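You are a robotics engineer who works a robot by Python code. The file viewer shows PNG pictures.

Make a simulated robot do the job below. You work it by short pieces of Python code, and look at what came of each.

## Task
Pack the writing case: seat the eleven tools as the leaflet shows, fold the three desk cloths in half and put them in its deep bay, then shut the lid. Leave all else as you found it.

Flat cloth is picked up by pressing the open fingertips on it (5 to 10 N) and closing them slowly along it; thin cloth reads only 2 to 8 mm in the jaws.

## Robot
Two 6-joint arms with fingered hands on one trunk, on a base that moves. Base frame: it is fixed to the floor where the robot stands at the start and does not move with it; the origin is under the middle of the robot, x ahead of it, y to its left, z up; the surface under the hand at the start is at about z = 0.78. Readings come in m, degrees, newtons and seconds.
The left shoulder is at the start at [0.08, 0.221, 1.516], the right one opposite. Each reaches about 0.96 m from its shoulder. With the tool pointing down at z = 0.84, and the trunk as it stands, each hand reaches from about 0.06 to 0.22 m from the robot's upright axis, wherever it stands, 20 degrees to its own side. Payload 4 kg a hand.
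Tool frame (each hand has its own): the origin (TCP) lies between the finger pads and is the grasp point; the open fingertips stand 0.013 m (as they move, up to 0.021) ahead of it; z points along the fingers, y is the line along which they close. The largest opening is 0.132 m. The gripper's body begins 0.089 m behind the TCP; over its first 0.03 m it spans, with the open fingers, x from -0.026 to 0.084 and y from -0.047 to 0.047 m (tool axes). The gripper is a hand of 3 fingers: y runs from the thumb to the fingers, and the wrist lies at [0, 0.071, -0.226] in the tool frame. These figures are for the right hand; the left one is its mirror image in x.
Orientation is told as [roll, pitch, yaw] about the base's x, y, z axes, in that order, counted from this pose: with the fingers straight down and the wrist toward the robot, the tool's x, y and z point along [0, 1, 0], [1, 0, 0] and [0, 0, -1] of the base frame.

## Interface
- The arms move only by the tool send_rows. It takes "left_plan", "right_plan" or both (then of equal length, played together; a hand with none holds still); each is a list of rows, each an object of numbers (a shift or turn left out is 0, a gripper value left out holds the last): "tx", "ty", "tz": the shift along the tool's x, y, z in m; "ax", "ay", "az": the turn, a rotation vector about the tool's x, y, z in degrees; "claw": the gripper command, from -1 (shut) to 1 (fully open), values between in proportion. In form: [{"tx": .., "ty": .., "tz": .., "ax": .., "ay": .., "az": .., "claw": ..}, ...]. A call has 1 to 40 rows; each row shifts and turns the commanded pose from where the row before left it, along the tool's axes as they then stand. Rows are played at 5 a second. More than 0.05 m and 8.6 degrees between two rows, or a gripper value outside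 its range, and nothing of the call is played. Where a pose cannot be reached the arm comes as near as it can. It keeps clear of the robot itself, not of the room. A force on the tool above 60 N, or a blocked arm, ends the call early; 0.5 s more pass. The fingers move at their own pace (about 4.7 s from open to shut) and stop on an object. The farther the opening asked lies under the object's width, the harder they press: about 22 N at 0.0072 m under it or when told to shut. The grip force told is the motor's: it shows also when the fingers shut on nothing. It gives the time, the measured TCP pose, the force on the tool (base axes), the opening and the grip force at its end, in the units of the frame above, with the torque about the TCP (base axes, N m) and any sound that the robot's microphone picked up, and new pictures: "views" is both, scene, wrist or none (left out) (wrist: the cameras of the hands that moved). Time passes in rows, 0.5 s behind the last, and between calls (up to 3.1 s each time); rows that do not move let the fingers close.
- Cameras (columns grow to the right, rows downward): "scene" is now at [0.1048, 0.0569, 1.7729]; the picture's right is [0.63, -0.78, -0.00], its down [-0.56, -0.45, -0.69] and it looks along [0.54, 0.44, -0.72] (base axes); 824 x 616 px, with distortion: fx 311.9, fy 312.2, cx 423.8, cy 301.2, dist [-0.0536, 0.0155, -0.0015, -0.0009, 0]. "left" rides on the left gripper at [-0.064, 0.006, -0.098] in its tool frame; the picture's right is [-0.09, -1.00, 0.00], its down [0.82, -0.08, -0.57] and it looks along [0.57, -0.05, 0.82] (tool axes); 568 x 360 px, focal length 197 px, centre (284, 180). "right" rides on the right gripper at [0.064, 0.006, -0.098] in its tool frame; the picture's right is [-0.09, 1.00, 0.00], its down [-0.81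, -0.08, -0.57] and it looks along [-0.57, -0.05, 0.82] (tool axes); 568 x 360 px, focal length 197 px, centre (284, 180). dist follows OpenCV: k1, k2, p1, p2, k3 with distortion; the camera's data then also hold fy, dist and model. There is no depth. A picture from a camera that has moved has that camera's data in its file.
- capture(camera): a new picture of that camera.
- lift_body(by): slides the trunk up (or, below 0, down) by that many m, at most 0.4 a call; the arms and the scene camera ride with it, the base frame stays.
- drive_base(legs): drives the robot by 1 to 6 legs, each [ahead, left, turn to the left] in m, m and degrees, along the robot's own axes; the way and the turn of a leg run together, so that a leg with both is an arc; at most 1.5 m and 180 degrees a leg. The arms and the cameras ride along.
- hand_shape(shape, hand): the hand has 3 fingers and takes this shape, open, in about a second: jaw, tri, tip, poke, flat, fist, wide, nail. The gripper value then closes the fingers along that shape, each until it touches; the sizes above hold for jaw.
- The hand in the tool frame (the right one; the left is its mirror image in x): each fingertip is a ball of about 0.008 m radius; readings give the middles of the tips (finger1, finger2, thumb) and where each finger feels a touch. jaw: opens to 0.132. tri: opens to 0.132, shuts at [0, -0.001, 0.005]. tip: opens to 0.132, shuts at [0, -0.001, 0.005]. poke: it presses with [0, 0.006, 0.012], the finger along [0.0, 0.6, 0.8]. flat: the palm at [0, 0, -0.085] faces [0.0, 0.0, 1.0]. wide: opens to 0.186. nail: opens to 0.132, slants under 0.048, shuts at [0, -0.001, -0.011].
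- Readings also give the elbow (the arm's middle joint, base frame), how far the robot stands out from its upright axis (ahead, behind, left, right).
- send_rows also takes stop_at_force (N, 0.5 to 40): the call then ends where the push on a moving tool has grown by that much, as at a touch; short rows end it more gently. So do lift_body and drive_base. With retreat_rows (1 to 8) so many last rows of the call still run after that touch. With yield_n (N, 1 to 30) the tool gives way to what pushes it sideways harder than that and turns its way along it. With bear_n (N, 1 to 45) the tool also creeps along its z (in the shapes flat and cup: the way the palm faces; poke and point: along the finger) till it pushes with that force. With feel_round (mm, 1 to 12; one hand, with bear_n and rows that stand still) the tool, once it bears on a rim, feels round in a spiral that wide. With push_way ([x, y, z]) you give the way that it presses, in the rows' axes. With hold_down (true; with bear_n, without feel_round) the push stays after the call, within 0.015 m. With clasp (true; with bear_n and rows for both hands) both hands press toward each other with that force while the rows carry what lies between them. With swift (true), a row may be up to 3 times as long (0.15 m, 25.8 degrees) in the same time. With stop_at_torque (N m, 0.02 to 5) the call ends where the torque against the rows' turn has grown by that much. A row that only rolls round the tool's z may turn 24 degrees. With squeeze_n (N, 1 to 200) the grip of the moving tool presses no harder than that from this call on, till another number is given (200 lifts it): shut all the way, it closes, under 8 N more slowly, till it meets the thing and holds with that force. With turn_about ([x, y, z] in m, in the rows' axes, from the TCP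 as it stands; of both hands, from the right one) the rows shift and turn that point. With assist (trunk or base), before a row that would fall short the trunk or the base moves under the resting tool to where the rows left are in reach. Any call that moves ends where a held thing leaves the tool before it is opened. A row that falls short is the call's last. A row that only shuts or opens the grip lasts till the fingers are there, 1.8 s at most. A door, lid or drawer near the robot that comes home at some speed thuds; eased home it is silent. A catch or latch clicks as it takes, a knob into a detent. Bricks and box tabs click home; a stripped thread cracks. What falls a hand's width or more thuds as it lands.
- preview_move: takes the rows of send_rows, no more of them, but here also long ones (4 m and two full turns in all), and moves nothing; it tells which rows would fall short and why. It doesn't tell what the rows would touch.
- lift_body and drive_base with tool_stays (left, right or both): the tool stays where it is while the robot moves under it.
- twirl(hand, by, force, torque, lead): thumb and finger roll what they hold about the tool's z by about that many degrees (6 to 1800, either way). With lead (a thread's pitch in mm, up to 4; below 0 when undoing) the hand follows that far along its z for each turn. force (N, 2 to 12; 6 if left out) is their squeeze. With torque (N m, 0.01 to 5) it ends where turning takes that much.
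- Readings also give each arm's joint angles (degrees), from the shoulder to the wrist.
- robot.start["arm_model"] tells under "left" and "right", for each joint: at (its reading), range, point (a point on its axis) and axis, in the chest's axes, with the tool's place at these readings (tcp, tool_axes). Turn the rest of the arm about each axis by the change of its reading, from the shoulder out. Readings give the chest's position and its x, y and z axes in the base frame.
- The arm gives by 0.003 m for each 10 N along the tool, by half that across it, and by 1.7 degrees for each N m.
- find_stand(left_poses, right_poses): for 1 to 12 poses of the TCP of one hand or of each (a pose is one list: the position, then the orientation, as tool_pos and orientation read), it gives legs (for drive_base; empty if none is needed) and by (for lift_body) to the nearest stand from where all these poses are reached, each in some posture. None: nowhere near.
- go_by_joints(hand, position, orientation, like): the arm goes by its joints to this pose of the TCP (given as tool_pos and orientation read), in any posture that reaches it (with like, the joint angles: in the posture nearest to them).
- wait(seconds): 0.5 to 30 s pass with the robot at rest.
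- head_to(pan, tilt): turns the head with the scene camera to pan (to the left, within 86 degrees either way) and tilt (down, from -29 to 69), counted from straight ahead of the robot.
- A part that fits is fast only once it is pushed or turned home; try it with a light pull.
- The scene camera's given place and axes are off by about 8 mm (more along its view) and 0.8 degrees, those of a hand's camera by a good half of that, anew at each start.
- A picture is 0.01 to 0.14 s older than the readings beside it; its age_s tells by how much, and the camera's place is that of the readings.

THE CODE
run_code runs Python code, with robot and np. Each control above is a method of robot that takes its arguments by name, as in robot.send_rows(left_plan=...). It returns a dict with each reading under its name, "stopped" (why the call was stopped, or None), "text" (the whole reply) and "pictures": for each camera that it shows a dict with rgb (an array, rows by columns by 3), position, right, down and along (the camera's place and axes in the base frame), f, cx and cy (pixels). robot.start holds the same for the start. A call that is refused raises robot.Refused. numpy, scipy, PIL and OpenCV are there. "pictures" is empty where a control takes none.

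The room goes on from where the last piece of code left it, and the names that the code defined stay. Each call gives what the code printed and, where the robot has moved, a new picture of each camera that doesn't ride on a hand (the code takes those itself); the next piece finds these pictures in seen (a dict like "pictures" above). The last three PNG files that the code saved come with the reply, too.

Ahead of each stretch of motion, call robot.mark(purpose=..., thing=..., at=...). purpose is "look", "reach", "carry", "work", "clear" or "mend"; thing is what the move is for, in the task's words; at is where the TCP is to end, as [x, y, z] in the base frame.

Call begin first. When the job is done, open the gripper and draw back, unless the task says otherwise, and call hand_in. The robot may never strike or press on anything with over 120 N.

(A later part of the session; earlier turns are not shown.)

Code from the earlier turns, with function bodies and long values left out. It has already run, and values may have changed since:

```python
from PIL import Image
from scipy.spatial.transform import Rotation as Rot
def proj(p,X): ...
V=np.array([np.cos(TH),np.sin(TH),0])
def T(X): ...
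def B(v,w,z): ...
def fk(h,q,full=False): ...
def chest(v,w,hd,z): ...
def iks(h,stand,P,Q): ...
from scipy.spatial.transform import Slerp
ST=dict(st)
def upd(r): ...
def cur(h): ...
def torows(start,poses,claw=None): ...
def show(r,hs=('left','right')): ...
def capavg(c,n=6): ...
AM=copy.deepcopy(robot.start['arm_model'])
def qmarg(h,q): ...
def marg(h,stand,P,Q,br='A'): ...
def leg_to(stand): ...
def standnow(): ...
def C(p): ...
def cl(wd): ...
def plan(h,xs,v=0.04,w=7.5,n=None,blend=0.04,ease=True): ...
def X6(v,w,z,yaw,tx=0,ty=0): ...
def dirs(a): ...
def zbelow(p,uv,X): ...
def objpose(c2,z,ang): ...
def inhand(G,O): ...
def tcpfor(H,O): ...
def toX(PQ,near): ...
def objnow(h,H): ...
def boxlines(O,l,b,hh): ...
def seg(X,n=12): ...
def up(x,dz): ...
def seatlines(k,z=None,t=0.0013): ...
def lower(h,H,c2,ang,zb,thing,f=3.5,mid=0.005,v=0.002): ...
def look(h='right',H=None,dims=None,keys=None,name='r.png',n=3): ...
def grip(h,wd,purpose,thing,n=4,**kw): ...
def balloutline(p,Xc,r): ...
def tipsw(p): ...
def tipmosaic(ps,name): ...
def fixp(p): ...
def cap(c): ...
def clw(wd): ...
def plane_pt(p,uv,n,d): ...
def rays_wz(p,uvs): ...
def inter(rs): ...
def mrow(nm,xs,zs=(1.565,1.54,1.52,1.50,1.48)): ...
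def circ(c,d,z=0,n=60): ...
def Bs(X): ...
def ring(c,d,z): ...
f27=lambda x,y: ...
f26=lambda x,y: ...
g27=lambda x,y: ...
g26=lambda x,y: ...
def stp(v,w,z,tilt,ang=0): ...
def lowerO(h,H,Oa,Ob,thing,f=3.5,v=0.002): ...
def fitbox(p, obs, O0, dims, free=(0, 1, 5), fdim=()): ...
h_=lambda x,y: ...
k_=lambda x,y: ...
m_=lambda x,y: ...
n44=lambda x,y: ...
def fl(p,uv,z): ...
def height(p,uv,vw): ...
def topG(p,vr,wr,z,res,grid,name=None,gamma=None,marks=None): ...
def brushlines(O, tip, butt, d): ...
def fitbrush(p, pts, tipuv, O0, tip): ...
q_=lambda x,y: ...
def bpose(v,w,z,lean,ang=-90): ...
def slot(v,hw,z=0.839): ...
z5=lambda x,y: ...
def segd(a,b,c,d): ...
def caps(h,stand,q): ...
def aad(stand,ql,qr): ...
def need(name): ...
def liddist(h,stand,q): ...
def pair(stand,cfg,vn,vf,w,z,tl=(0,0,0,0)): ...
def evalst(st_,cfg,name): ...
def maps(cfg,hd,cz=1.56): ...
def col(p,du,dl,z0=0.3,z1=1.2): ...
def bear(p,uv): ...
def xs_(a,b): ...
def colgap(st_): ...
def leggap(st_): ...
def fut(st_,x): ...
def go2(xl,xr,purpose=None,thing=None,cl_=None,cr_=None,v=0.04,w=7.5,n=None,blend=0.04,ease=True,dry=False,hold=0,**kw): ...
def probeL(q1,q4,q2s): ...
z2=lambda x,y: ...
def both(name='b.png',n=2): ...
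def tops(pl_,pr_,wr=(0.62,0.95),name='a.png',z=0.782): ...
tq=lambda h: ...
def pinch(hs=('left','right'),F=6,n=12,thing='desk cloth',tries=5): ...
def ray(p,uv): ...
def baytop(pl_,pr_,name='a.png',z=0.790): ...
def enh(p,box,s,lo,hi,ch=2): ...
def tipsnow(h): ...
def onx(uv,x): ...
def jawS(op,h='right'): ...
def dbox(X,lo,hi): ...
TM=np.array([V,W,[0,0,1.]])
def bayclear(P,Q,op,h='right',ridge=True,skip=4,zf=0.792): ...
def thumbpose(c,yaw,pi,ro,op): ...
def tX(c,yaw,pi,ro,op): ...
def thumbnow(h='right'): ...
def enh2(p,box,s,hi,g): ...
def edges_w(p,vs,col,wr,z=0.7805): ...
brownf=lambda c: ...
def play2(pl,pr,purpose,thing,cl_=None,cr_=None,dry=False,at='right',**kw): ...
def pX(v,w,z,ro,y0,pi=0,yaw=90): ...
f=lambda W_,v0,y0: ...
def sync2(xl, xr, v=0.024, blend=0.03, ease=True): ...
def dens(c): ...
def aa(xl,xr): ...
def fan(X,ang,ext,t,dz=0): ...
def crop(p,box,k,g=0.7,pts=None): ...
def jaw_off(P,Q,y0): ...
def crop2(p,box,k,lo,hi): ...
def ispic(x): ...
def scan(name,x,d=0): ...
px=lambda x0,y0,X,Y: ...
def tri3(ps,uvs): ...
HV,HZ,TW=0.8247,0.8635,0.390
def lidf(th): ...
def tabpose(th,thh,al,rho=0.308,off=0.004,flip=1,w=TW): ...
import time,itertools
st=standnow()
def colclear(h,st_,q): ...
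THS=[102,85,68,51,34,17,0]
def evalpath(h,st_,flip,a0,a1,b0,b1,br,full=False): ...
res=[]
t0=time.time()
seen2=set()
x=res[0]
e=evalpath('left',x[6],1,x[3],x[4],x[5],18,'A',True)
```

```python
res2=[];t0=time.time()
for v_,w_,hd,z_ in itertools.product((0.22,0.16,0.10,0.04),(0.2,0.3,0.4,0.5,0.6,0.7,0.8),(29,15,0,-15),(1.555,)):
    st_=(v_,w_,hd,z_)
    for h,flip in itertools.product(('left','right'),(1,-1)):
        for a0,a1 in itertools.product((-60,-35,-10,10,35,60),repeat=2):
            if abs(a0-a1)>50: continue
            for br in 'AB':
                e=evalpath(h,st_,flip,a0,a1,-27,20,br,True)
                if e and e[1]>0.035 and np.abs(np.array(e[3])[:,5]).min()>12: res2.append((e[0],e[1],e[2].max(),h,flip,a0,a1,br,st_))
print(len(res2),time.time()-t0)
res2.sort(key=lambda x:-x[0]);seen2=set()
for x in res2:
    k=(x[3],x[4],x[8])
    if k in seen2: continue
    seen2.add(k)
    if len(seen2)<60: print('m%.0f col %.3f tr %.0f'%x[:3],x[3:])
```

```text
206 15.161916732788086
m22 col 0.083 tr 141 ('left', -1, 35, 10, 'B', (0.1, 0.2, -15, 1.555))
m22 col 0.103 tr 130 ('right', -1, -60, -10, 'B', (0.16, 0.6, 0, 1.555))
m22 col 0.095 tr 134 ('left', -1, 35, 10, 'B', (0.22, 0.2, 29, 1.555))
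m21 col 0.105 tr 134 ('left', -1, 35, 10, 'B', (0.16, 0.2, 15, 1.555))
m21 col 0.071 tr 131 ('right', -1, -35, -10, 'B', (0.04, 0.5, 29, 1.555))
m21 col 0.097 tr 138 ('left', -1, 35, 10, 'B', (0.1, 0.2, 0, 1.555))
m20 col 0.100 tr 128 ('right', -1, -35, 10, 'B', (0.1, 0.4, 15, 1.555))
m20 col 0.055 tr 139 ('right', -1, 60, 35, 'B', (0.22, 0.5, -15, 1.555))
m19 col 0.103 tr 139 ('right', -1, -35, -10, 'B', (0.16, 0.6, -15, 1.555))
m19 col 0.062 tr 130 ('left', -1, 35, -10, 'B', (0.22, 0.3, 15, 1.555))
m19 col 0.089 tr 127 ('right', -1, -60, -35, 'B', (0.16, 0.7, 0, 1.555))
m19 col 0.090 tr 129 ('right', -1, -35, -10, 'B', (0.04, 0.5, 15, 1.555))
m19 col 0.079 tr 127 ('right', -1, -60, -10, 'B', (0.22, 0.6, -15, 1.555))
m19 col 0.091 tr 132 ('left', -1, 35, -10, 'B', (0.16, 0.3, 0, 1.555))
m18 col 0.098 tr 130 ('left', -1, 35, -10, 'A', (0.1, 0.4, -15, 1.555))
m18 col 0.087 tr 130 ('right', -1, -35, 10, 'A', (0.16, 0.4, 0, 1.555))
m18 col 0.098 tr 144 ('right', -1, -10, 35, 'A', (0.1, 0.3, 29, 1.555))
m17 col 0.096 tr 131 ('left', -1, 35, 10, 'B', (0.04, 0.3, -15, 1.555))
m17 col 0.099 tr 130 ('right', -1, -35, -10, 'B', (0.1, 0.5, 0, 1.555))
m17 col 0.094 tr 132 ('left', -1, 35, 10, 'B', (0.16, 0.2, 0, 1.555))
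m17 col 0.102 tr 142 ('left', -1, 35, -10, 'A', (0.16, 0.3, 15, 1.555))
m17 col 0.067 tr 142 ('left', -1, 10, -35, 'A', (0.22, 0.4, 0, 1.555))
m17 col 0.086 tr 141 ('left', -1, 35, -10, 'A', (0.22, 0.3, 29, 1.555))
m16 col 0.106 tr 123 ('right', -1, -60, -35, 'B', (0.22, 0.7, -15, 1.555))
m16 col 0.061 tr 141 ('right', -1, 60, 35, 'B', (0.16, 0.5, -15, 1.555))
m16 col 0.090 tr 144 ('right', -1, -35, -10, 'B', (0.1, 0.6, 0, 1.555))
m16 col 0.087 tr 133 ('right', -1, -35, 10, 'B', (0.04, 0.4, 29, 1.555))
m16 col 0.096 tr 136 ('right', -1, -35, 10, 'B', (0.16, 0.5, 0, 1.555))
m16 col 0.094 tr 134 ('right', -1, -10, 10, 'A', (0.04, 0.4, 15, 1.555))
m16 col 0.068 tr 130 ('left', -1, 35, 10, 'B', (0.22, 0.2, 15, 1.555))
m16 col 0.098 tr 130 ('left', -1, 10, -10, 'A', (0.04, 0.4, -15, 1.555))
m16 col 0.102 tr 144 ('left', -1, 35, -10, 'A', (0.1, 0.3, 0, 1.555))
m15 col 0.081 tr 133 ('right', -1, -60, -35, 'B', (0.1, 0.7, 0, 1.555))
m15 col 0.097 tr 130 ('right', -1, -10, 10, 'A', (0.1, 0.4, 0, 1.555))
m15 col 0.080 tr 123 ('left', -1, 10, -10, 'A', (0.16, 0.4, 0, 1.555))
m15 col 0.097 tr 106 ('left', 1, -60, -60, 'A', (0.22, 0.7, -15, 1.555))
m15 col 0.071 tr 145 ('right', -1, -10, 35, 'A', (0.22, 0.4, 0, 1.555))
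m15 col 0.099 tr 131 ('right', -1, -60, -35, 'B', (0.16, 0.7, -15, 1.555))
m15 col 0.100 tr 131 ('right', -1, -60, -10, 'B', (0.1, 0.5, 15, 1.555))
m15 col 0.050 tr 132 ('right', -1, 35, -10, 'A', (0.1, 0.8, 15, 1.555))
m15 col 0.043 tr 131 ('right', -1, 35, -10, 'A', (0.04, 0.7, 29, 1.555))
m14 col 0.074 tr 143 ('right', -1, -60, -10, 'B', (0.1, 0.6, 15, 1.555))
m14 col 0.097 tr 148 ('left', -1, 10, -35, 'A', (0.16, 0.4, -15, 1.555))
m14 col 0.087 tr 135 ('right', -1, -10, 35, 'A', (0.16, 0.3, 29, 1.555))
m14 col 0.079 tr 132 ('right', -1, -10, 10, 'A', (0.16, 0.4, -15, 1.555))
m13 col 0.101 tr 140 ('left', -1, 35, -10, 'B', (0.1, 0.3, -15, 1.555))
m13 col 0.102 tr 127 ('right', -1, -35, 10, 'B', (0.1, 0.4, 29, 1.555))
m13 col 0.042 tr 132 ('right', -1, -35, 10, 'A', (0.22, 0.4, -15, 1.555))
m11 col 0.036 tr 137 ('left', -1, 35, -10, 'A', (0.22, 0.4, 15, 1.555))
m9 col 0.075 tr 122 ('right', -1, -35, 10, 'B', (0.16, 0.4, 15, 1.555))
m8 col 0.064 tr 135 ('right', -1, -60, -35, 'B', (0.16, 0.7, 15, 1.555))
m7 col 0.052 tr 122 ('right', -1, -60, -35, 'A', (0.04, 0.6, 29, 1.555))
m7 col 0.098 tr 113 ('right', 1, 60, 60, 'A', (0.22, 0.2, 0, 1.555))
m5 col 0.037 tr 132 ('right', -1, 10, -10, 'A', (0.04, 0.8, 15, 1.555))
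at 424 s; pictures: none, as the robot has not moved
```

```python
qL=np.array(ST['left_joint angles']);qR=np.array(ST['right_joint angles']);print(qL,qR)
def fkb(h,st_,q):
    c,Cm=chest(*st_);o=fk(h,np.array(q,float),True);return c+Cm@o[0],Cm@o[1]
def sweepclear(h,st_,q):
    m=9
    for a,b,r in caps(h,st_,np.array(q,float)):
        X=(a+(b-a)*np.linspace(0,1,7)[:,None])@TM.T
        dr=np.maximum(np.hypot(X[:,0]-HV,X[:,2]-HZ)-0.32,0);dw=np.maximum(np.maximum(0.143-X[:,1],X[:,1]-0.633),0)
        m=min(m,(np.hypot(dr,dw)-r).min())
    return m
for st_ in [(0.35,0.68,10,1.555),(0.32,0.68,8,1.555),(0.30,0.70,0,1.555),(0.30,0.68,5,1.555),(0.27,0.68,0,1.555)]:
  for a0,a1,b0,b1 in ((-65,-68,-25,15),(-65,-68,-15,15)):
    e=evalpath('left',st_,1,a0,a1,b0,b1,'A',True)
    if not e: print(st_,None);continue
    s='%s b0 %d m%.0f col %.3f '%(st_,b0,e[0],e[1])
    for qp in ([85,5,0,85,-15,-105,-50],[85,15,0,70,-15,-100,-50],[95,10,0,70,-15,-100,-50],[70,15,0,75,-15,-100,-50]):
        s+='| aa %.3f sw %.3f '%(min(aad(st_,q,np.array(qp,float)) for q in e[3]),sweepclear('right',st_,qp))
    print(s)
st_=(0.30,0.70,0,1.555)
for qp in ([85,5,0,85,-15,-105,-50],[85,15,0,70,-15,-100,-50],[95,10,0,70,-15,-100,-50]):
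    print(toX(fkb('right',st_,qp),0).round(3))
```

```text
[-66.2 -16.5   0.  106.1  28.4 -70.  121.8] [ -14.3  -18.9    0.   108.8  -17.9 -106.3  -49.2]
(0.35, 0.68, 10, 1.555) b0 -25 m17 col 0.057 | aa 0.009 sw -0.024 | aa 0.045 sw 0.021 | aa 0.038 sw -0.004 | aa 0.021 sw -0.023 
(0.35, 0.68, 10, 1.555) b0 -15 m13 col 0.057 | aa 0.008 sw -0.024 | aa 0.047 sw 0.021 | aa 0.037 sw -0.004 | aa 0.022 sw -0.023 
(0.32, 0.68, 8, 1.555) b0 -25 m14 col 0.069 | aa 0.024 sw -0.020 | aa 0.073 sw 0.037 | aa 0.053 sw 0.022 | aa 0.045 sw 0.004 
(0.32, 0.68, 8, 1.555) None
(0.3, 0.7, 0, 1.555) b0 -25 m16 col 0.078 | aa 0.056 sw 0.064 | aa 0.096 sw 0.080 | aa 0.085 sw 0.112 | aa 0.075 sw 0.028 
(0.3, 0.7, 0, 1.555) None
(0.3, 0.68, 5, 1.555) b0 -25 m11 col 0.077 | aa 0.044 sw 0.021 | aa 0.089 sw 0.054 | aa 0.075 sw 0.068 | aa 0.071 sw 0.023 
(0.3, 0.68, 5, 1.555) None
(0.27, 0.68, 0, 1.555) b0 -25 m7 col 0.087 | aa 0.087 sw 0.095 | aa 0.126 sw 0.115 | aa 0.117 sw 0.145 | aa 0.102 sw 0.051 
(0.27, 0.68, 0, 1.555) None
[  0.432   0.069   0.91  -36.08  -16.083 -10.14 ]
[  0.438   0.011   0.898 -34.867 -16.334  -9.615]
[  0.361   0.068   0.859 -45.949 -14.677  -7.416]
at 424 s; pictures: none, as the robot has not moved
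```

```python
SL=(0.32,0.70,0,1.555)
e=evalpath('left',SL,1,-65,-68,-25,15,'A',True);print(e[:2]);print(np.round(e[3]))
qp=np.array([82,12,0,82,-15,-102,-50.]);print(min(aad(SL,q,qp) for q in e[3]),sweepclear('right',SL,qp),toX(fkb('right',SL,qp),0).round(3))
leg=leg_to(SL);print(leg,colgap(SL))
st0=standnow()
for t in np.linspace(0,1,5):
    s_=tuple(np.array(st0)*(1-t)+np.array(SL)*t)
    print(round(colgap(s_),3),[(T(fkb(h,s_,q)[0]).round(3),round(min(bayclear(*fkb(h,s_,q),0.014,h,ridge=False,skip=0).values()),3)) for h,q in (('left',qL),('right',qR))])
```

```text
(np.float64(17.479835361026616), np.float64(0.07286455523958499))
[[-31.  42.   0.  50.  63. -98.   4.]
 [-37.  25.   0.  81.  57. -96.  11.]
 [-45.  11.   0.  97.  49. -88.  10.]
 [-56.   0.   0. 102.  39. -73.   7.]
 [-67.  -6.   0.  97.  29. -54.   6.]
 [-77.  -5.   0.  81.  19. -33.   8.]
 [-82.   3.   0.  52.  -3.  -9.  23.]]
0.06766738486936158 0.06543859548483039 [  0.484  -0.002   0.947 -30.335 -18.125 -15.609]
[-0.04633739759646289, 0.16421347634969527, -29.099999999999998] 0.20099999999999996
0.058 [(array([0.586, 0.58 , 0.909]), np.float64(0.042)), (array([0.77 , 0.577, 0.913]), np.float64(0.049))]
0.094 [(array([0.567, 0.594, 0.909]), np.float64(0.036)), (array([0.749, 0.567, 0.913]), np.float64(0.054))]
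0.13 [(array([0.544, 0.607, 0.909]), np.float64(0.032)), (array([0.722, 0.558, 0.913]), np.float64(0.059))]
0.165 [(array([0.519, 0.621, 0.909]), np.float64(0.034)), (array([0.688, 0.549, 0.913]), np.float64(0.065))]
0.201 [(array([0.491, 0.635, 0.909]), np.float64(0.04)), (array([0.65 , 0.542, 0.913]), np.float64(0.069))]
at 424 s; pictures: none, as the robot has not moved
```

```python
SL=(0.325,0.705,0,1.555);leg=leg_to(SL)
robot.mark(purpose='reach',thing='lid of the writing case',at=[float(x) for x in fkb('left',SL,qL)[0]])
r=upd(robot.drive_base(legs=[leg]));show(r);print(standnow())
ps_=capavg('scene',4);Image.fromarray(ps_['rgb']).resize((1648,1232),Image.BICUBIC).save('s.png')
pl_,pr_=both(n=3)
```

```text
t=425.8 stopped=None
  left [0.4921 0.6341 0.9124] ori(tab) [ 0.1 -6.1 60.8] F [ 0.2 -0.3  0.4] w 0.0136 g 0.0 q [-66.3, -16.4, 0.0, 106.1, 28.3, -70.0, 121.9]
  right [0.6495 0.5412 0.9116] ori(tab) [  0.4 -15.9  60.9] F [-0.9 -0.6 -0.1] w 0.0136 g 0.0 q [-14.4, -19.0, 0.0, 108.7, -17.9, -106.3, -49.1]
(np.float64(0.3244), np.float64(0.705), 0.3000000000000007, 1.5549)
at 426 s; pictures: scene, s.png, b.png
```

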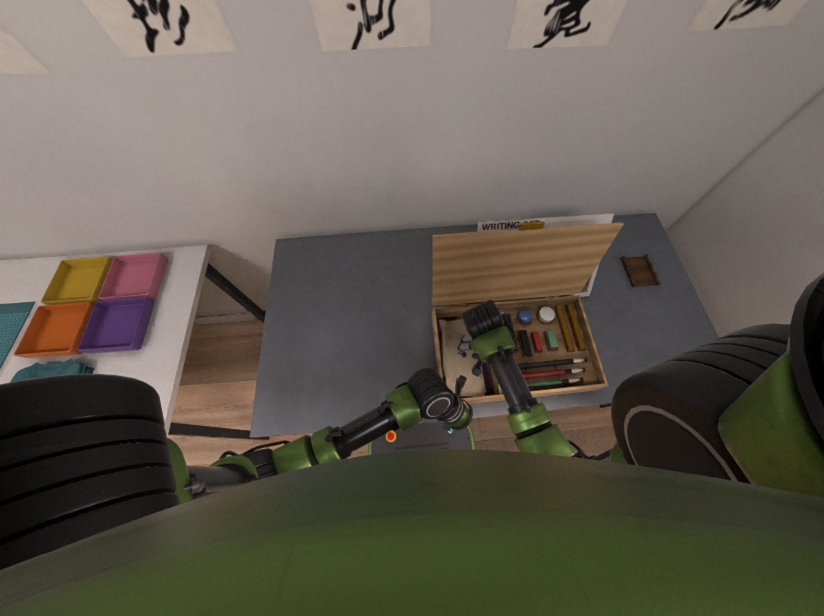

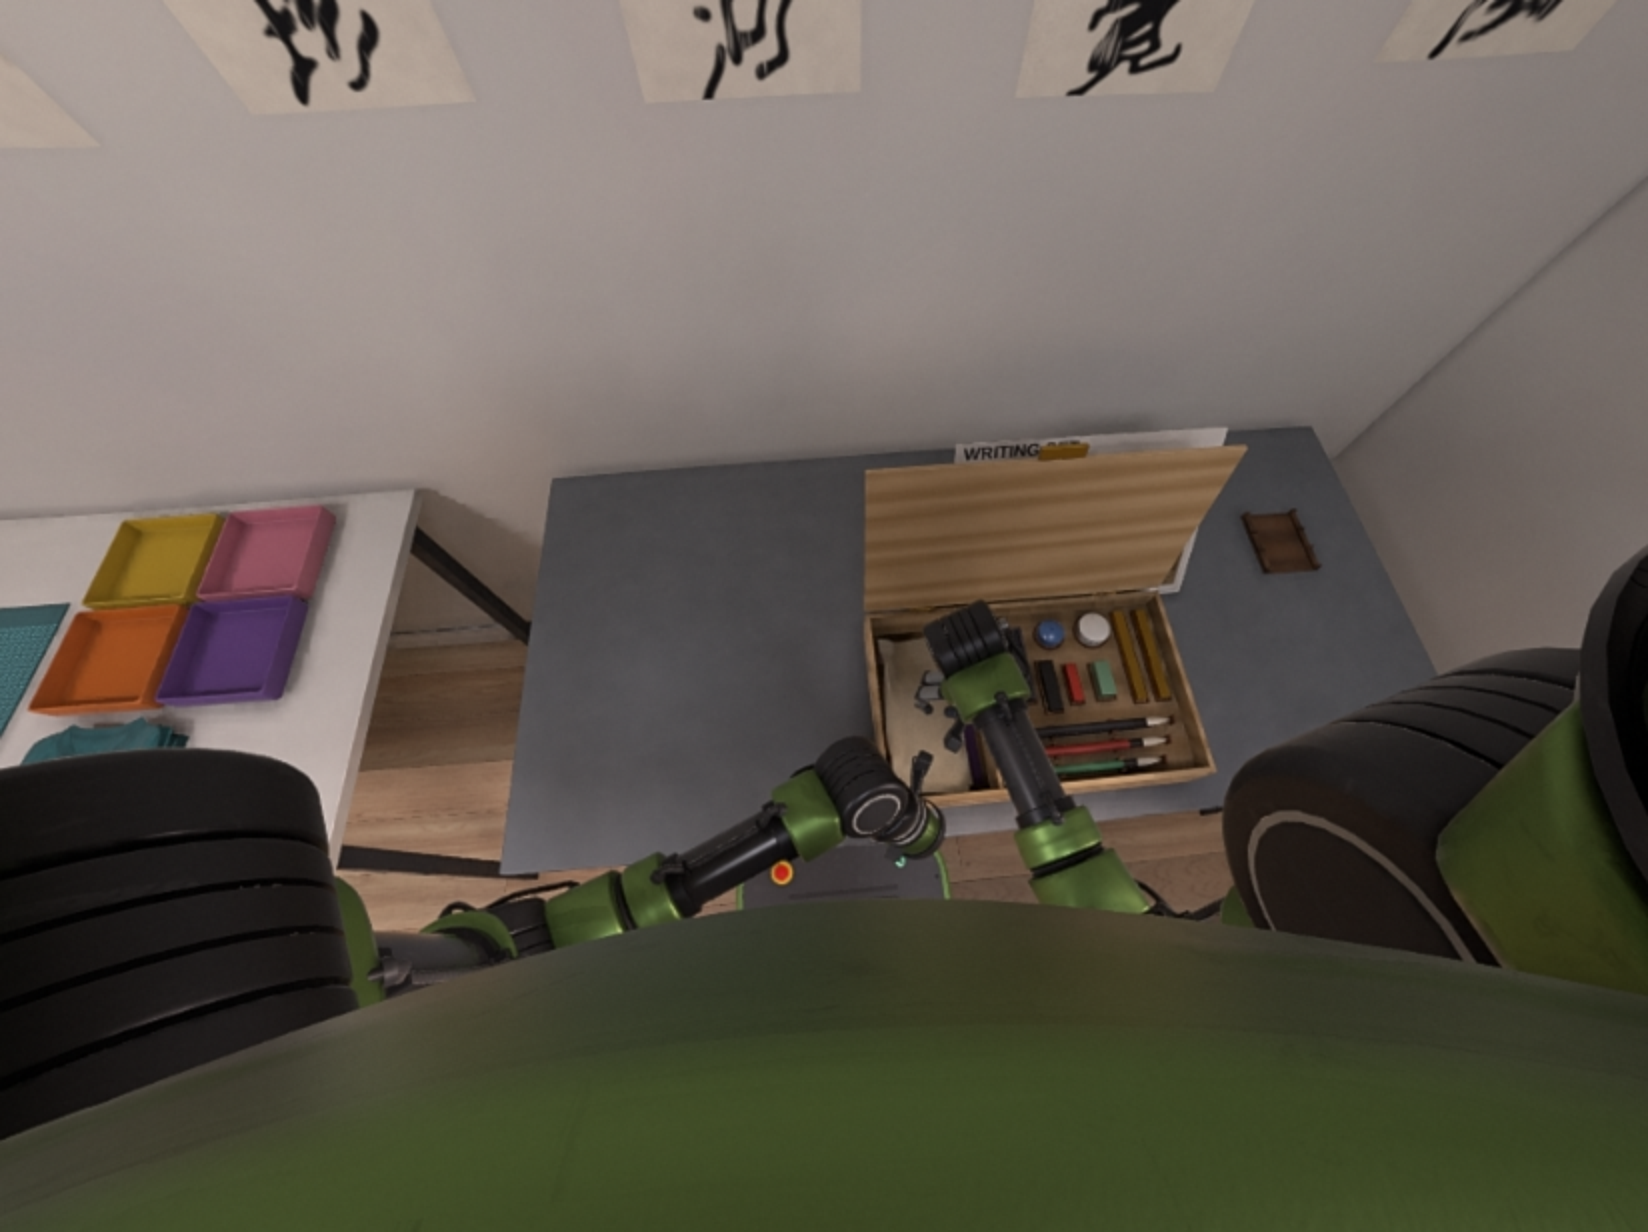

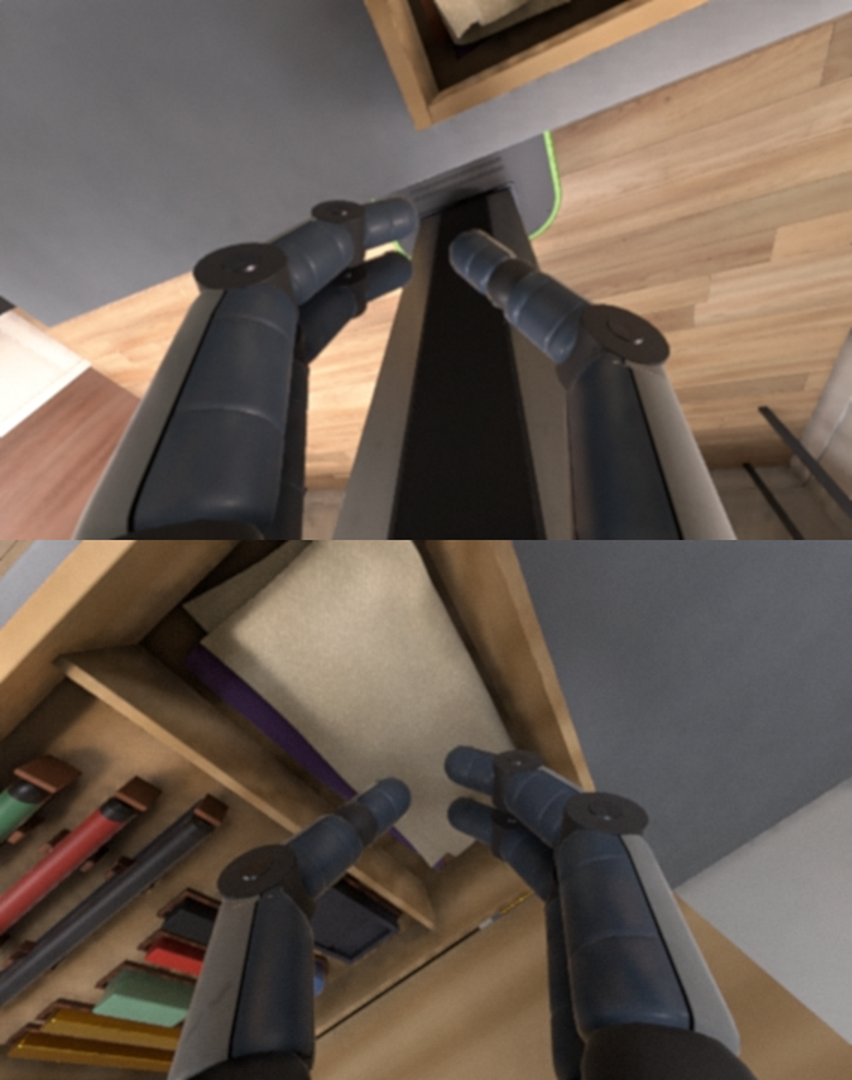

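```python
from PIL import ImageDraw
def overlay(p,box,k,lines,gain=1.0):
    a=p['avg'][box[1]:box[3],box[0]:box[2]]*gain
    I=Image.fromarray(np.clip(a,0,255).astype('u1')).resize((a.shape[1]*k,a.shape[0]*k),Image.BICUBIC);d=ImageDraw.Draw(I);pc=C(p)
    for A_,B_,c in lines:
        n=max(2,int(np.linalg.norm(np.array(A_)-B_)/0.005)+1)
        for t in np.linspace(0,1,n):
            u=proj(pc,np.array([B(*(np.array(A_)*(1-t)+np.array(B_)*t))]))[0]
            if np.isfinite(u[0]):
                x=(u[0]+0.5-box[0])*k;y=(u[1]+0.5-box[1])*k;d.ellipse([x-1,y-1,x+1,y+1],fill=c)
    return I
zr=0.8635
rim=[((0.528,0.143,zr),(0.528,0.630,zr),'red'),((0.528,0.630,zr),(0.824,0.630,zr),'red'),((0.537,0.152,zr),(0.537,0.622,zr),'cyan'),((0.537,0.622,zr),(0.8155,0.622,zr),'cyan'),((0.8155,0.152,zr),(0.8155,0.622,zr),'cyan'),((0.824,0.143,zr),(0.824,0.63,zr),'red'),((0.537,0.4635,0.849),(0.8155,0.4635,0.849),'lime'),((0.528,0.143,zr),(0.824,0.143,zr),'red')]
overlay(pl_,(230,0,490,110),5,rim).save('a.png')
overlay(pr_,(0,0,440,360),3,rim,1.2).save('c.png')
```

```text
at 426 s; pictures: a.png, c.png
```

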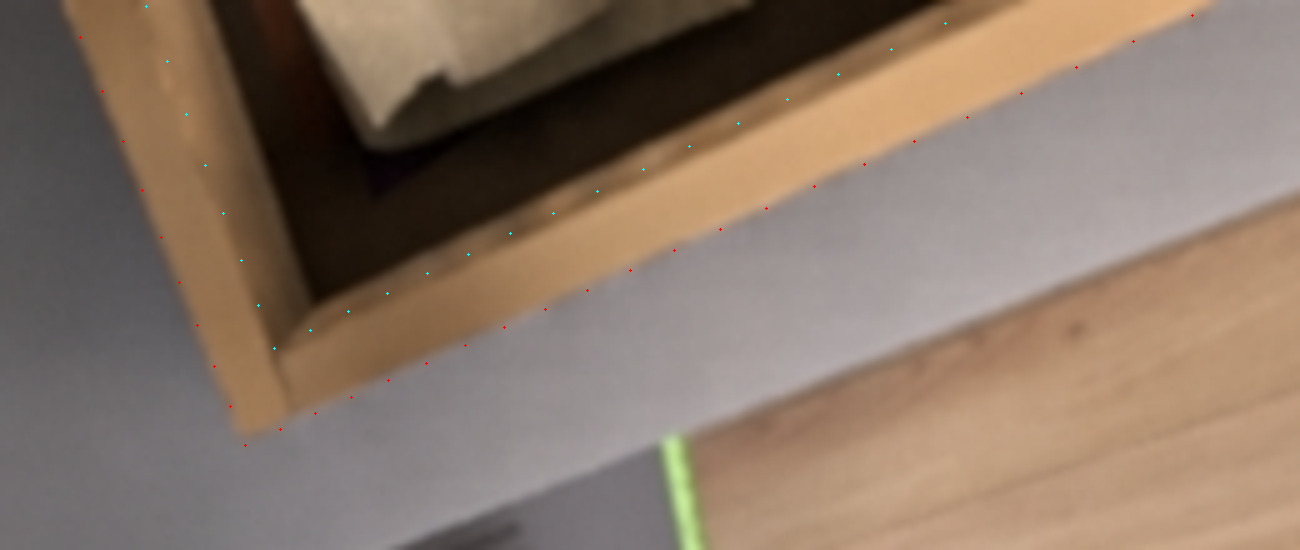

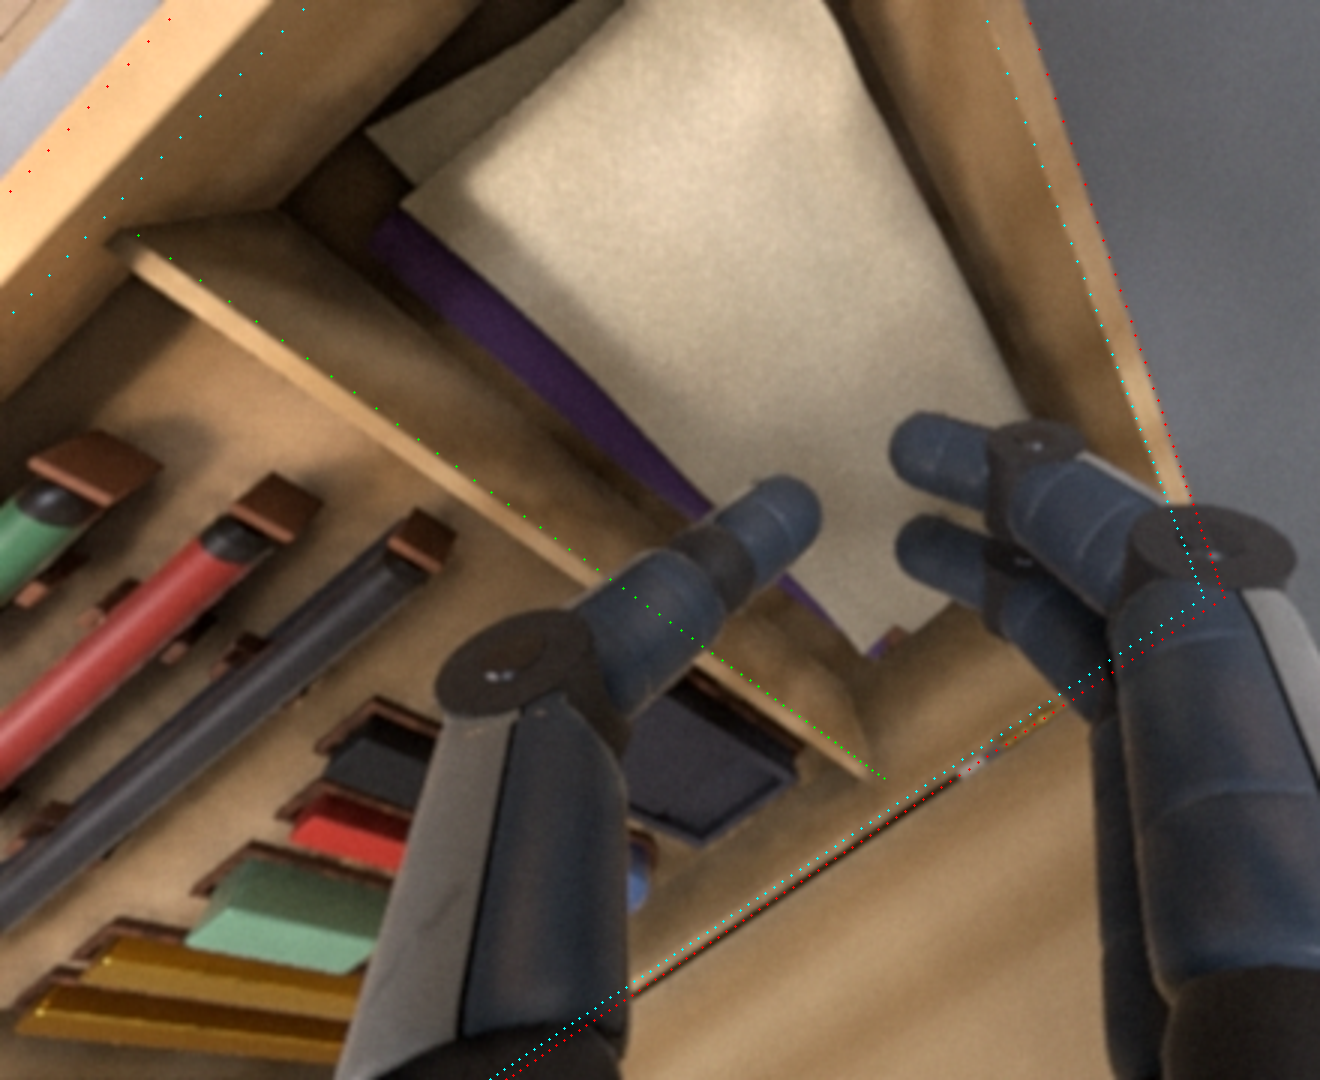

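```python
st=standnow();qL=np.array(ST['left_joint angles']);qR=np.array(ST['right_joint angles'])
Pg,Qg=tabpose(102,77,-65,rho=0.308,off=0.0)
Ppre=Pg-Qg[:,2]*0.06
print(T(Pg).round(4),T(Ppre).round(4))
qLt=marg('left',st,Ppre,Qg)[1];print(qLt.round(0))
qRt=np.array([82,12,0,82,-15,-102,-50.])
def jpath(h,q0,q1,ts,Pend=None):
    # poses along a joint line, with the model's offset at the start blended out
    P0,Q0=cur(h);Pm,Qm=fkb(h,st,q0);dP=P0-Pm;dR=Rot.from_matrix(Q0@Qm.T).as_rotvec();out=[];qs=[]
    for t in ts:
        tt=np.atleast_1d(t);q=q0+(q1-q0)*tt;P,Q=fkb(h,st,q);u=1-tt.mean()
        out.append((P+dP*u,Rot.from_rotvec(dR*u).as_matrix()@Q));qs.append(q)
    return out,qs
n=22
sp=np.ones(n);sp[[0,-1]]=0.4;sp[[1,-2]]=0.75;s=np.cumsum(sp)/sp.sum()
tsR=[np.array([t,min(1,t*1.35),t,min(1,t**1.6),t,t,t]) for t in s]
tsL=[np.array([t,t,t,t**2.0,t,t,t]) for t in s]
pL,qLs=jpath('left',qL,qLt,tsL);pR,qRs=jpath('right',qR,qRt,tsR)
rl=torows(cur('left'),pL);rr=torows(cur('right'),pR)
nr=lambda r:(np.linalg.norm([r['tx'],r['ty'],r['tz']]),np.linalg.norm([r['ax'],r['ay'],r['az']]))
for i in range(n):
    print(i,T(pL[i][0]).round(3),'%.3f %.1f'%nr(rl[i]),T(pR[i][0]).round(3),'%.3f %.1f'%nr(rr[i]),'aa %.3f lid %.3f %.3f'%(aad(st,qLs[i],qRs[i]),liddist('left',st,qLs[i]),liddist('right',st,qRs[i])))
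print(robot.preview_move(left_plan=rl,right_plan=rr)['text'])
```

```text
[0.8883 0.3941 1.1666] [0.8826 0.4485 1.1913]
[ -28.   35.    0.   67.   65. -105.   12.]
0 [0.5   0.625 0.918] 0.013 1.9 [0.66  0.536 0.915] 0.013 2.0 aa 0.014 lid 0.284 0.157
1 [0.515 0.608 0.928] 0.025 3.6 [0.68  0.523 0.921] 0.024 3.8 aa 0.017 lid 0.276 0.140
2 [0.535 0.586 0.942] 0.033 4.9 [0.704 0.503 0.929] 0.032 5.0 aa 0.020 lid 0.265 0.120
3 [0.556 0.566 0.956] 0.032 4.9 [0.726 0.479 0.936] 0.033 4.9 aa 0.017 lid 0.254 0.101
4 [0.576 0.547 0.97 ] 0.031 4.9 [0.745 0.452 0.943] 0.034 4.9 aa 0.018 lid 0.242 0.086
5 [0.598 0.53  0.984] 0.031 4.9 [0.761 0.422 0.95 ] 0.035 4.8 aa 0.020 lid 0.229 0.073
6 [0.619 0.514 0.998] 0.030 4.8 [0.773 0.389 0.957] 0.036 4.8 aa 0.027 lid 0.212 0.063
7 [0.64  0.5   1.012] 0.029 4.8 [0.782 0.354 0.964] 0.037 4.8 aa 0.033 lid 0.194 0.057
8 [0.661 0.487 1.026] 0.028 4.8 [0.786 0.317 0.971] 0.038 4.7 aa 0.045 lid 0.177 0.055
9 [0.682 0.475 1.04 ] 0.028 4.8 [0.787 0.279 0.978] 0.039 4.7 aa 0.063 lid 0.159 0.056
10 [0.702 0.465 1.054] 0.027 4.7 [0.783 0.24  0.984] 0.040 4.7 aa 0.081 lid 0.142 0.061
11 [0.723 0.456 1.068] 0.026 4.7 [0.776 0.2   0.991] 0.041 4.7 aa 0.098 lid 0.125 0.071
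12 [0.742 0.449 1.082] 0.025 4.6 [0.763 0.161 0.998] 0.042 4.7 aa 0.119 lid 0.108 0.084
13 [0.762 0.443 1.095] 0.024 4.6 [0.746 0.122 1.004] 0.043 4.7 aa 0.145 lid 0.091 0.103
14 [0.781 0.439 1.109] 0.024 4.6 [0.725 0.084 1.01 ] 0.044 4.6 aa 0.174 lid 0.075 0.133
15 [0.799 0.436 1.122] 0.023 4.5 [0.699 0.049 1.015] 0.044 4.6 aa 0.206 lid 0.059 0.171
16 [0.817 0.435 1.136] 0.022 4.5 [0.66  0.032 1.002] 0.044 4.9 aa 0.238 lid 0.043 0.210
17 [0.834 0.435 1.149] 0.022 4.4 [0.62  0.018 0.989] 0.044 4.9 aa 0.269 lid 0.029 0.248
18 [0.85  0.438 1.162] 0.021 4.4 [0.58  0.009 0.976] 0.044 4.9 aa 0.291 lid 0.014 0.280
19 [0.866 0.442 1.176] 0.021 4.4 [0.539 0.004 0.962] 0.043 5.0 aa 0.291 lid 0.003 0.311
20 [0.877 0.446 1.186] 0.016 3.3 [0.508 0.003 0.952] 0.032 3.7 aa 0.291 lid 0.002 0.335
21 [0.883 0.448 1.191] 0.008 1.7 [0.492 0.004 0.947] 0.017 2.0 aa 0.291 lid 0.005 0.347
every row is in reach
left fingertips at the last pose, as now bent (base frame): [[0.655, 0.752, 1.204], [0.655, 0.763, 1.183], [0.627, 0.746, 1.187]]
right fingertips at the last pose, as now bent (base frame): [[0.469, 0.203, 0.948], [0.464, 0.18, 0.951], [0.438, 0.196, 0.938]]
at 426 s; pictures: scene
```

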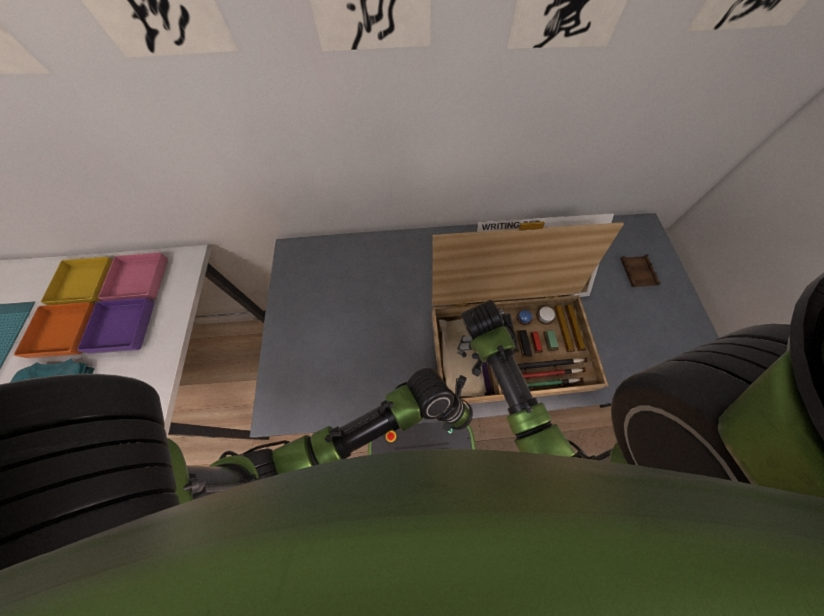

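```python
LID=dict(hv=0.8247,hz=0.8635,L=0.298,t=0.009,tl=0.318,w0=0.358,w1=0.422,n0=0.001,n1=0.008)
def lidcoords(X,th):
    er,en=lidf(th);d=X-np.array([LID['hv'],0,LID['hz']]);return np.c_[d@er,d@en,X[:,1]]
def lidclear(P,Q,op,th,detail=False):
    S=jawS(op,'left');X=(P+S[:,:3]@Q.T)@TM.T;Y=lidcoords(X,th)
    d1=dbox(Y,np.array([0,0,0.143]),np.array([LID['L'],LID['t'],0.633]))-S[:,3]
    d2=dbox(Y,np.array([LID['L']-0.002,LID['n0'],LID['w0']]),np.array([LID['tl'],LID['n1'],LID['w1']]))-S[:,3]
    d=np.minimum(d1,d2)
    if detail: return dict(thumb=d[0],thumbl=d[1:10].min(),f1=d[10],f1l=d[11:20].min(),f2=d[20],f2l=d[21:30].min(),palm=d[30:].min())
    return d.min()
Pg,Qg=tabpose(102,77,-63,rho=0.308,off=0.0)
er,en=lidf(102)
Ppre=Pg-Qg[:,2]*0.045+TM.T@er*0.022
print(T(Ppre).round(4),marg('left',st,Ppre,Qg))
P0,Q0=cur('left');sl=Slerp([0,1],Rot.from_matrix([Q0,Qg]))
n=20;sp=np.ones(n);sp[[0,-1]]=0.4;sp[[1,-2]]=0.75;s=np.cumsum(sp)/sp.sum()
cp=[T(P0),np.array([0.55,0.62,1.02]),np.array([0.74,0.48,1.25]),T(Ppre)]
bez=lambda t:(1-t)**3*cp[0]+3*t*(1-t)**2*cp[1]+3*t*t*(1-t)*cp[2]+t**3*cp[3]
pL=[(B(*bez(t)),sl(min(1,t*1.1)).as_matrix()) for t in s]
qRt=np.array([82,12,0,82,-15,-102,-50.])
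tsR=[np.array([t,t**1.35,t,t**1.8,t,t,t]) for t in s]
pR,qRs=jpath('right',qR,qRt,tsR)
rl=torows(cur('left'),pL,cl(0.045));rr=torows(cur('right'),pR,cl(0.045))
for i in range(n):
    m,q=marg('left',st,*pL[i])
    print(i,T(pL[i][0]).round(3),'%.3f %.1f m%.0f'%(*nr(rl[i]),m),q.round(0),T(pR[i][0]).round(3),'%.3f %.1f'%nr(rr[i]),'aa %.3f lid %.3f %.3f rim %.3f'%(aad(st,q,qRs[i]),lidclear(*pL[i],0.045,102),liddist('right',st,qRs[i]),T(pR[i][0])[2]-0.025-0.8635))
print(robot.preview_move(left_plan=rl,right_plan=rr)['text'])
```

```text
[0.8883 0.4341 1.2082] (np.float64(9.946529233734978), array([ -29.05753256,   37.41787568,    0.        ,   66.23570689,   63.39431943, -105.05347077,   14.86624196]))
0 [0.496 0.633 0.92 ] 0.008 2.2 m39 [-67. -16.   0. 108.  28. -71. 121.] [0.654 0.533 0.912] 0.009 2.1 aa 0.019 lid 0.283 0.162 rim 0.024
1 [0.504 0.63  0.934] 0.017 4.2 m37 [-66. -17.   0. 110.  29. -72. 117.] [0.663 0.518 0.914] 0.018 3.9 aa 0.035 lid 0.283 0.154 rim 0.025
2 [0.518 0.624 0.955] 0.025 5.6 m33 [-64. -17.   0. 114.  31. -74. 111.] [0.676 0.495 0.916] 0.026 5.2 aa 0.052 lid 0.281 0.142 rim 0.028
3 [0.533 0.617 0.977] 0.028 5.6 m30 [-61. -17.   0. 117.  33. -77. 105.] [0.688 0.471 0.918] 0.027 5.2 aa 0.058 lid 0.269 0.131 rim 0.030
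4 [0.55  0.608 1.   ] 0.030 5.6 m28 [-58. -16.   0. 119.  35. -80.  98.] [0.698 0.445 0.921] 0.028 5.2 aa 0.058 lid 0.256 0.122 rim 0.032
5 [0.568 0.597 1.024] 0.032 5.6 m26 [-55. -15.   0. 121.  37. -83.  93.] [0.706 0.417 0.923] 0.029 5.2 aa 0.065 lid 0.242 0.115 rim 0.034
6 [0.589 0.586 1.047] 0.033 5.6 m25 [-52. -13.   0. 122.  40. -87.  87.] [0.712 0.387 0.925] 0.031 5.2 aa 0.070 lid 0.227 0.110 rim 0.036
7 [0.61  0.573 1.071] 0.034 5.6 m24 [-49. -10.   0. 122.  43. -91.  82.] [0.715 0.355 0.926] 0.032 5.2 aa 0.072 lid 0.210 0.108 rim 0.038
8 [0.633 0.56  1.094] 0.035 5.6 m21 [-46.  -6.   0. 122.  46. -94.  76.] [0.714 0.322 0.928] 0.033 5.2 aa 0.081 lid 0.192 0.109 rim 0.040
9 [0.656 0.546 1.116] 0.035 5.6 m18 [-43.  -3.   0. 120.  49. -97.  71.] [0.711 0.288 0.93 ] 0.034 5.2 aa 0.096 lid 0.174 0.114 rim 0.041
10 [0.681 0.532 1.137] 0.035 5.6 m15 [ -41.    1.    0.  118.   52. -100.   66.] [0.703 0.253 0.932] 0.036 5.2 aa 0.116 lid 0.154 0.122 rim 0.043
11 [0.706 0.518 1.156] 0.035 5.6 m13 [ -39.    6.    0.  115.   55. -102.   61.] [0.692 0.218 0.933] 0.037 5.2 aa 0.140 lid 0.133 0.134 rim 0.045
12 [0.731 0.504 1.173] 0.034 5.6 m12 [ -37.   10.    0.  111.   57. -103.   55.] [0.676 0.183 0.935] 0.038 5.1 aa 0.167 lid 0.111 0.149 rim 0.046
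13 [0.757 0.49  1.188] 0.033 5.6 m10 [ -35.   14.    0.  105.   60. -105.   49.] [0.657 0.149 0.936] 0.039 5.1 aa 0.197 lid 0.089 0.169 rim 0.048
14 [0.783 0.477 1.199] 0.031 5.6 m9 [ -33.   19.    0.   99.   62. -106.   42.] [0.633 0.116 0.938] 0.041 5.1 aa 0.229 lid 0.071 0.194 rim 0.050
15 [0.809 0.465 1.208] 0.030 5.6 m9 [ -32.   23.    0.   92.   64. -106.   34.] [0.605 0.085 0.94 ] 0.042 5.1 aa 0.259 lid 0.056 0.228 rim 0.052
16 [0.835 0.454 1.212] 0.028 5.6 m8 [ -30.   28.    0.   84.   65. -107.   25.] [0.573 0.056 0.942] 0.043 5.1 aa 0.288 lid 0.045 0.266 rim 0.054
17 [0.86  0.444 1.213] 0.027 2.7 m8 [ -30.   32.    0.   76.   64. -107.   19.] [0.538 0.03  0.944] 0.044 5.1 aa 0.290 lid 0.032 0.306 rim 0.056
18 [0.878 0.437 1.211] 0.020 0.0 m9 [ -29.   36.    0.   70.   64. -106.   17.] [0.509 0.012 0.946] 0.034 3.9 aa 0.288 lid 0.030 0.332 rim 0.057
19 [0.888 0.434 1.208] 0.011 0.0 m10 [ -29.   37.    0.   66.   63. -105.   15.] [0.492 0.004 0.947] 0.018 2.1 aa 0.287 lid 0.031 0.347 rim 0.058
every row is in reach
left fingertips at the last pose, as now bent (base frame): [[0.666, 0.741, 1.221], [0.665, 0.752, 1.2], [0.638, 0.736, 1.204]]
right fingertips at the last pose, as now bent (base frame): [[0.469, 0.203, 0.948], [0.464, 0.18, 0.95], [0.438, 0.196, 0.938]]
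at 426 s; pictures: scene
```

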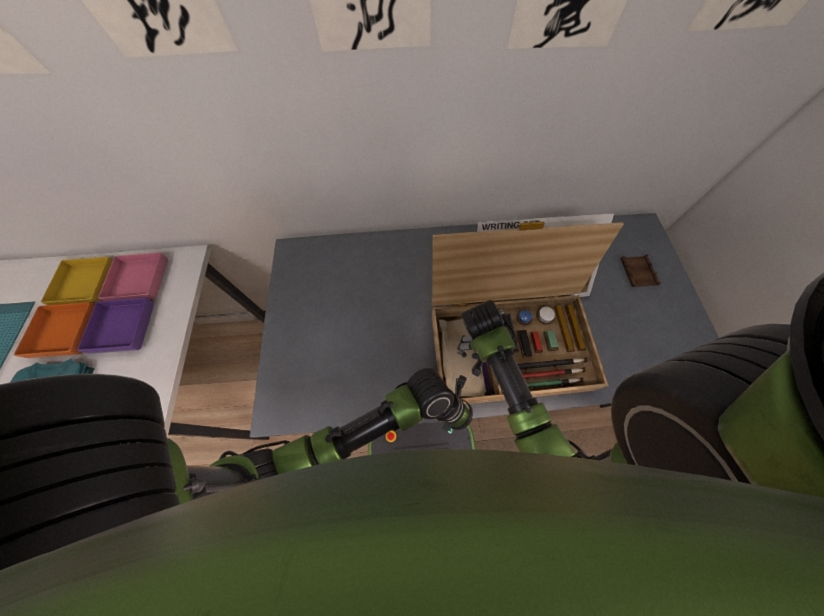

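```python
robot.mark(purpose='reach',thing='lid of the writing case',at=[float(x) for x in pL[-1][0]])
r=upd(robot.send_rows(left_plan=rl,right_plan=rr));show(r)
print(r['left_fingertips'])
pA=capavg('left',6);Image.fromarray(pA['rgb']).resize((1420,900),Image.BICUBIC).save('b.png')
ps_=capavg('scene',6)
Image.fromarray(np.clip(ps_['avg'][200:430,400:680]*1.35,0,255).astype('u1')).resize((1400,1150),Image.BICUBIC).save('s.png')
```

```text
t=431.1 stopped=None
  left [0.8879 0.4356 1.2094] ori(tab) [-63.  -12.9   0.3] F [ 0.  -1.2 -0.6] w 0.0444 g 0.1 q [-28.6, 37.5, 0.0, 66.5, 63.5, -105.2, 15.1]
  right [0.4908 0.0056 0.9481] ori(tab) [ -3.7 -23.5 -31.7] F [-0.7 -0.5 -0.9] w 0.0447 g 0.1 q [81.2, 11.5, 0.0, 83.0, -14.7, -102.7, -49.6]
   > left joints allow a turn about the tool's z of: [200.0, -150.0]
   > right joints allow a turn about the tool's z of: [230.0, -120.0]
[[-0.0111, 0.0302, 0.0049], [0.0118, 0.0296, 0.0053], [-0.0002, -0.0316, 0.0039]]
at 431 s; pictures: scene, b.png, s.png
```

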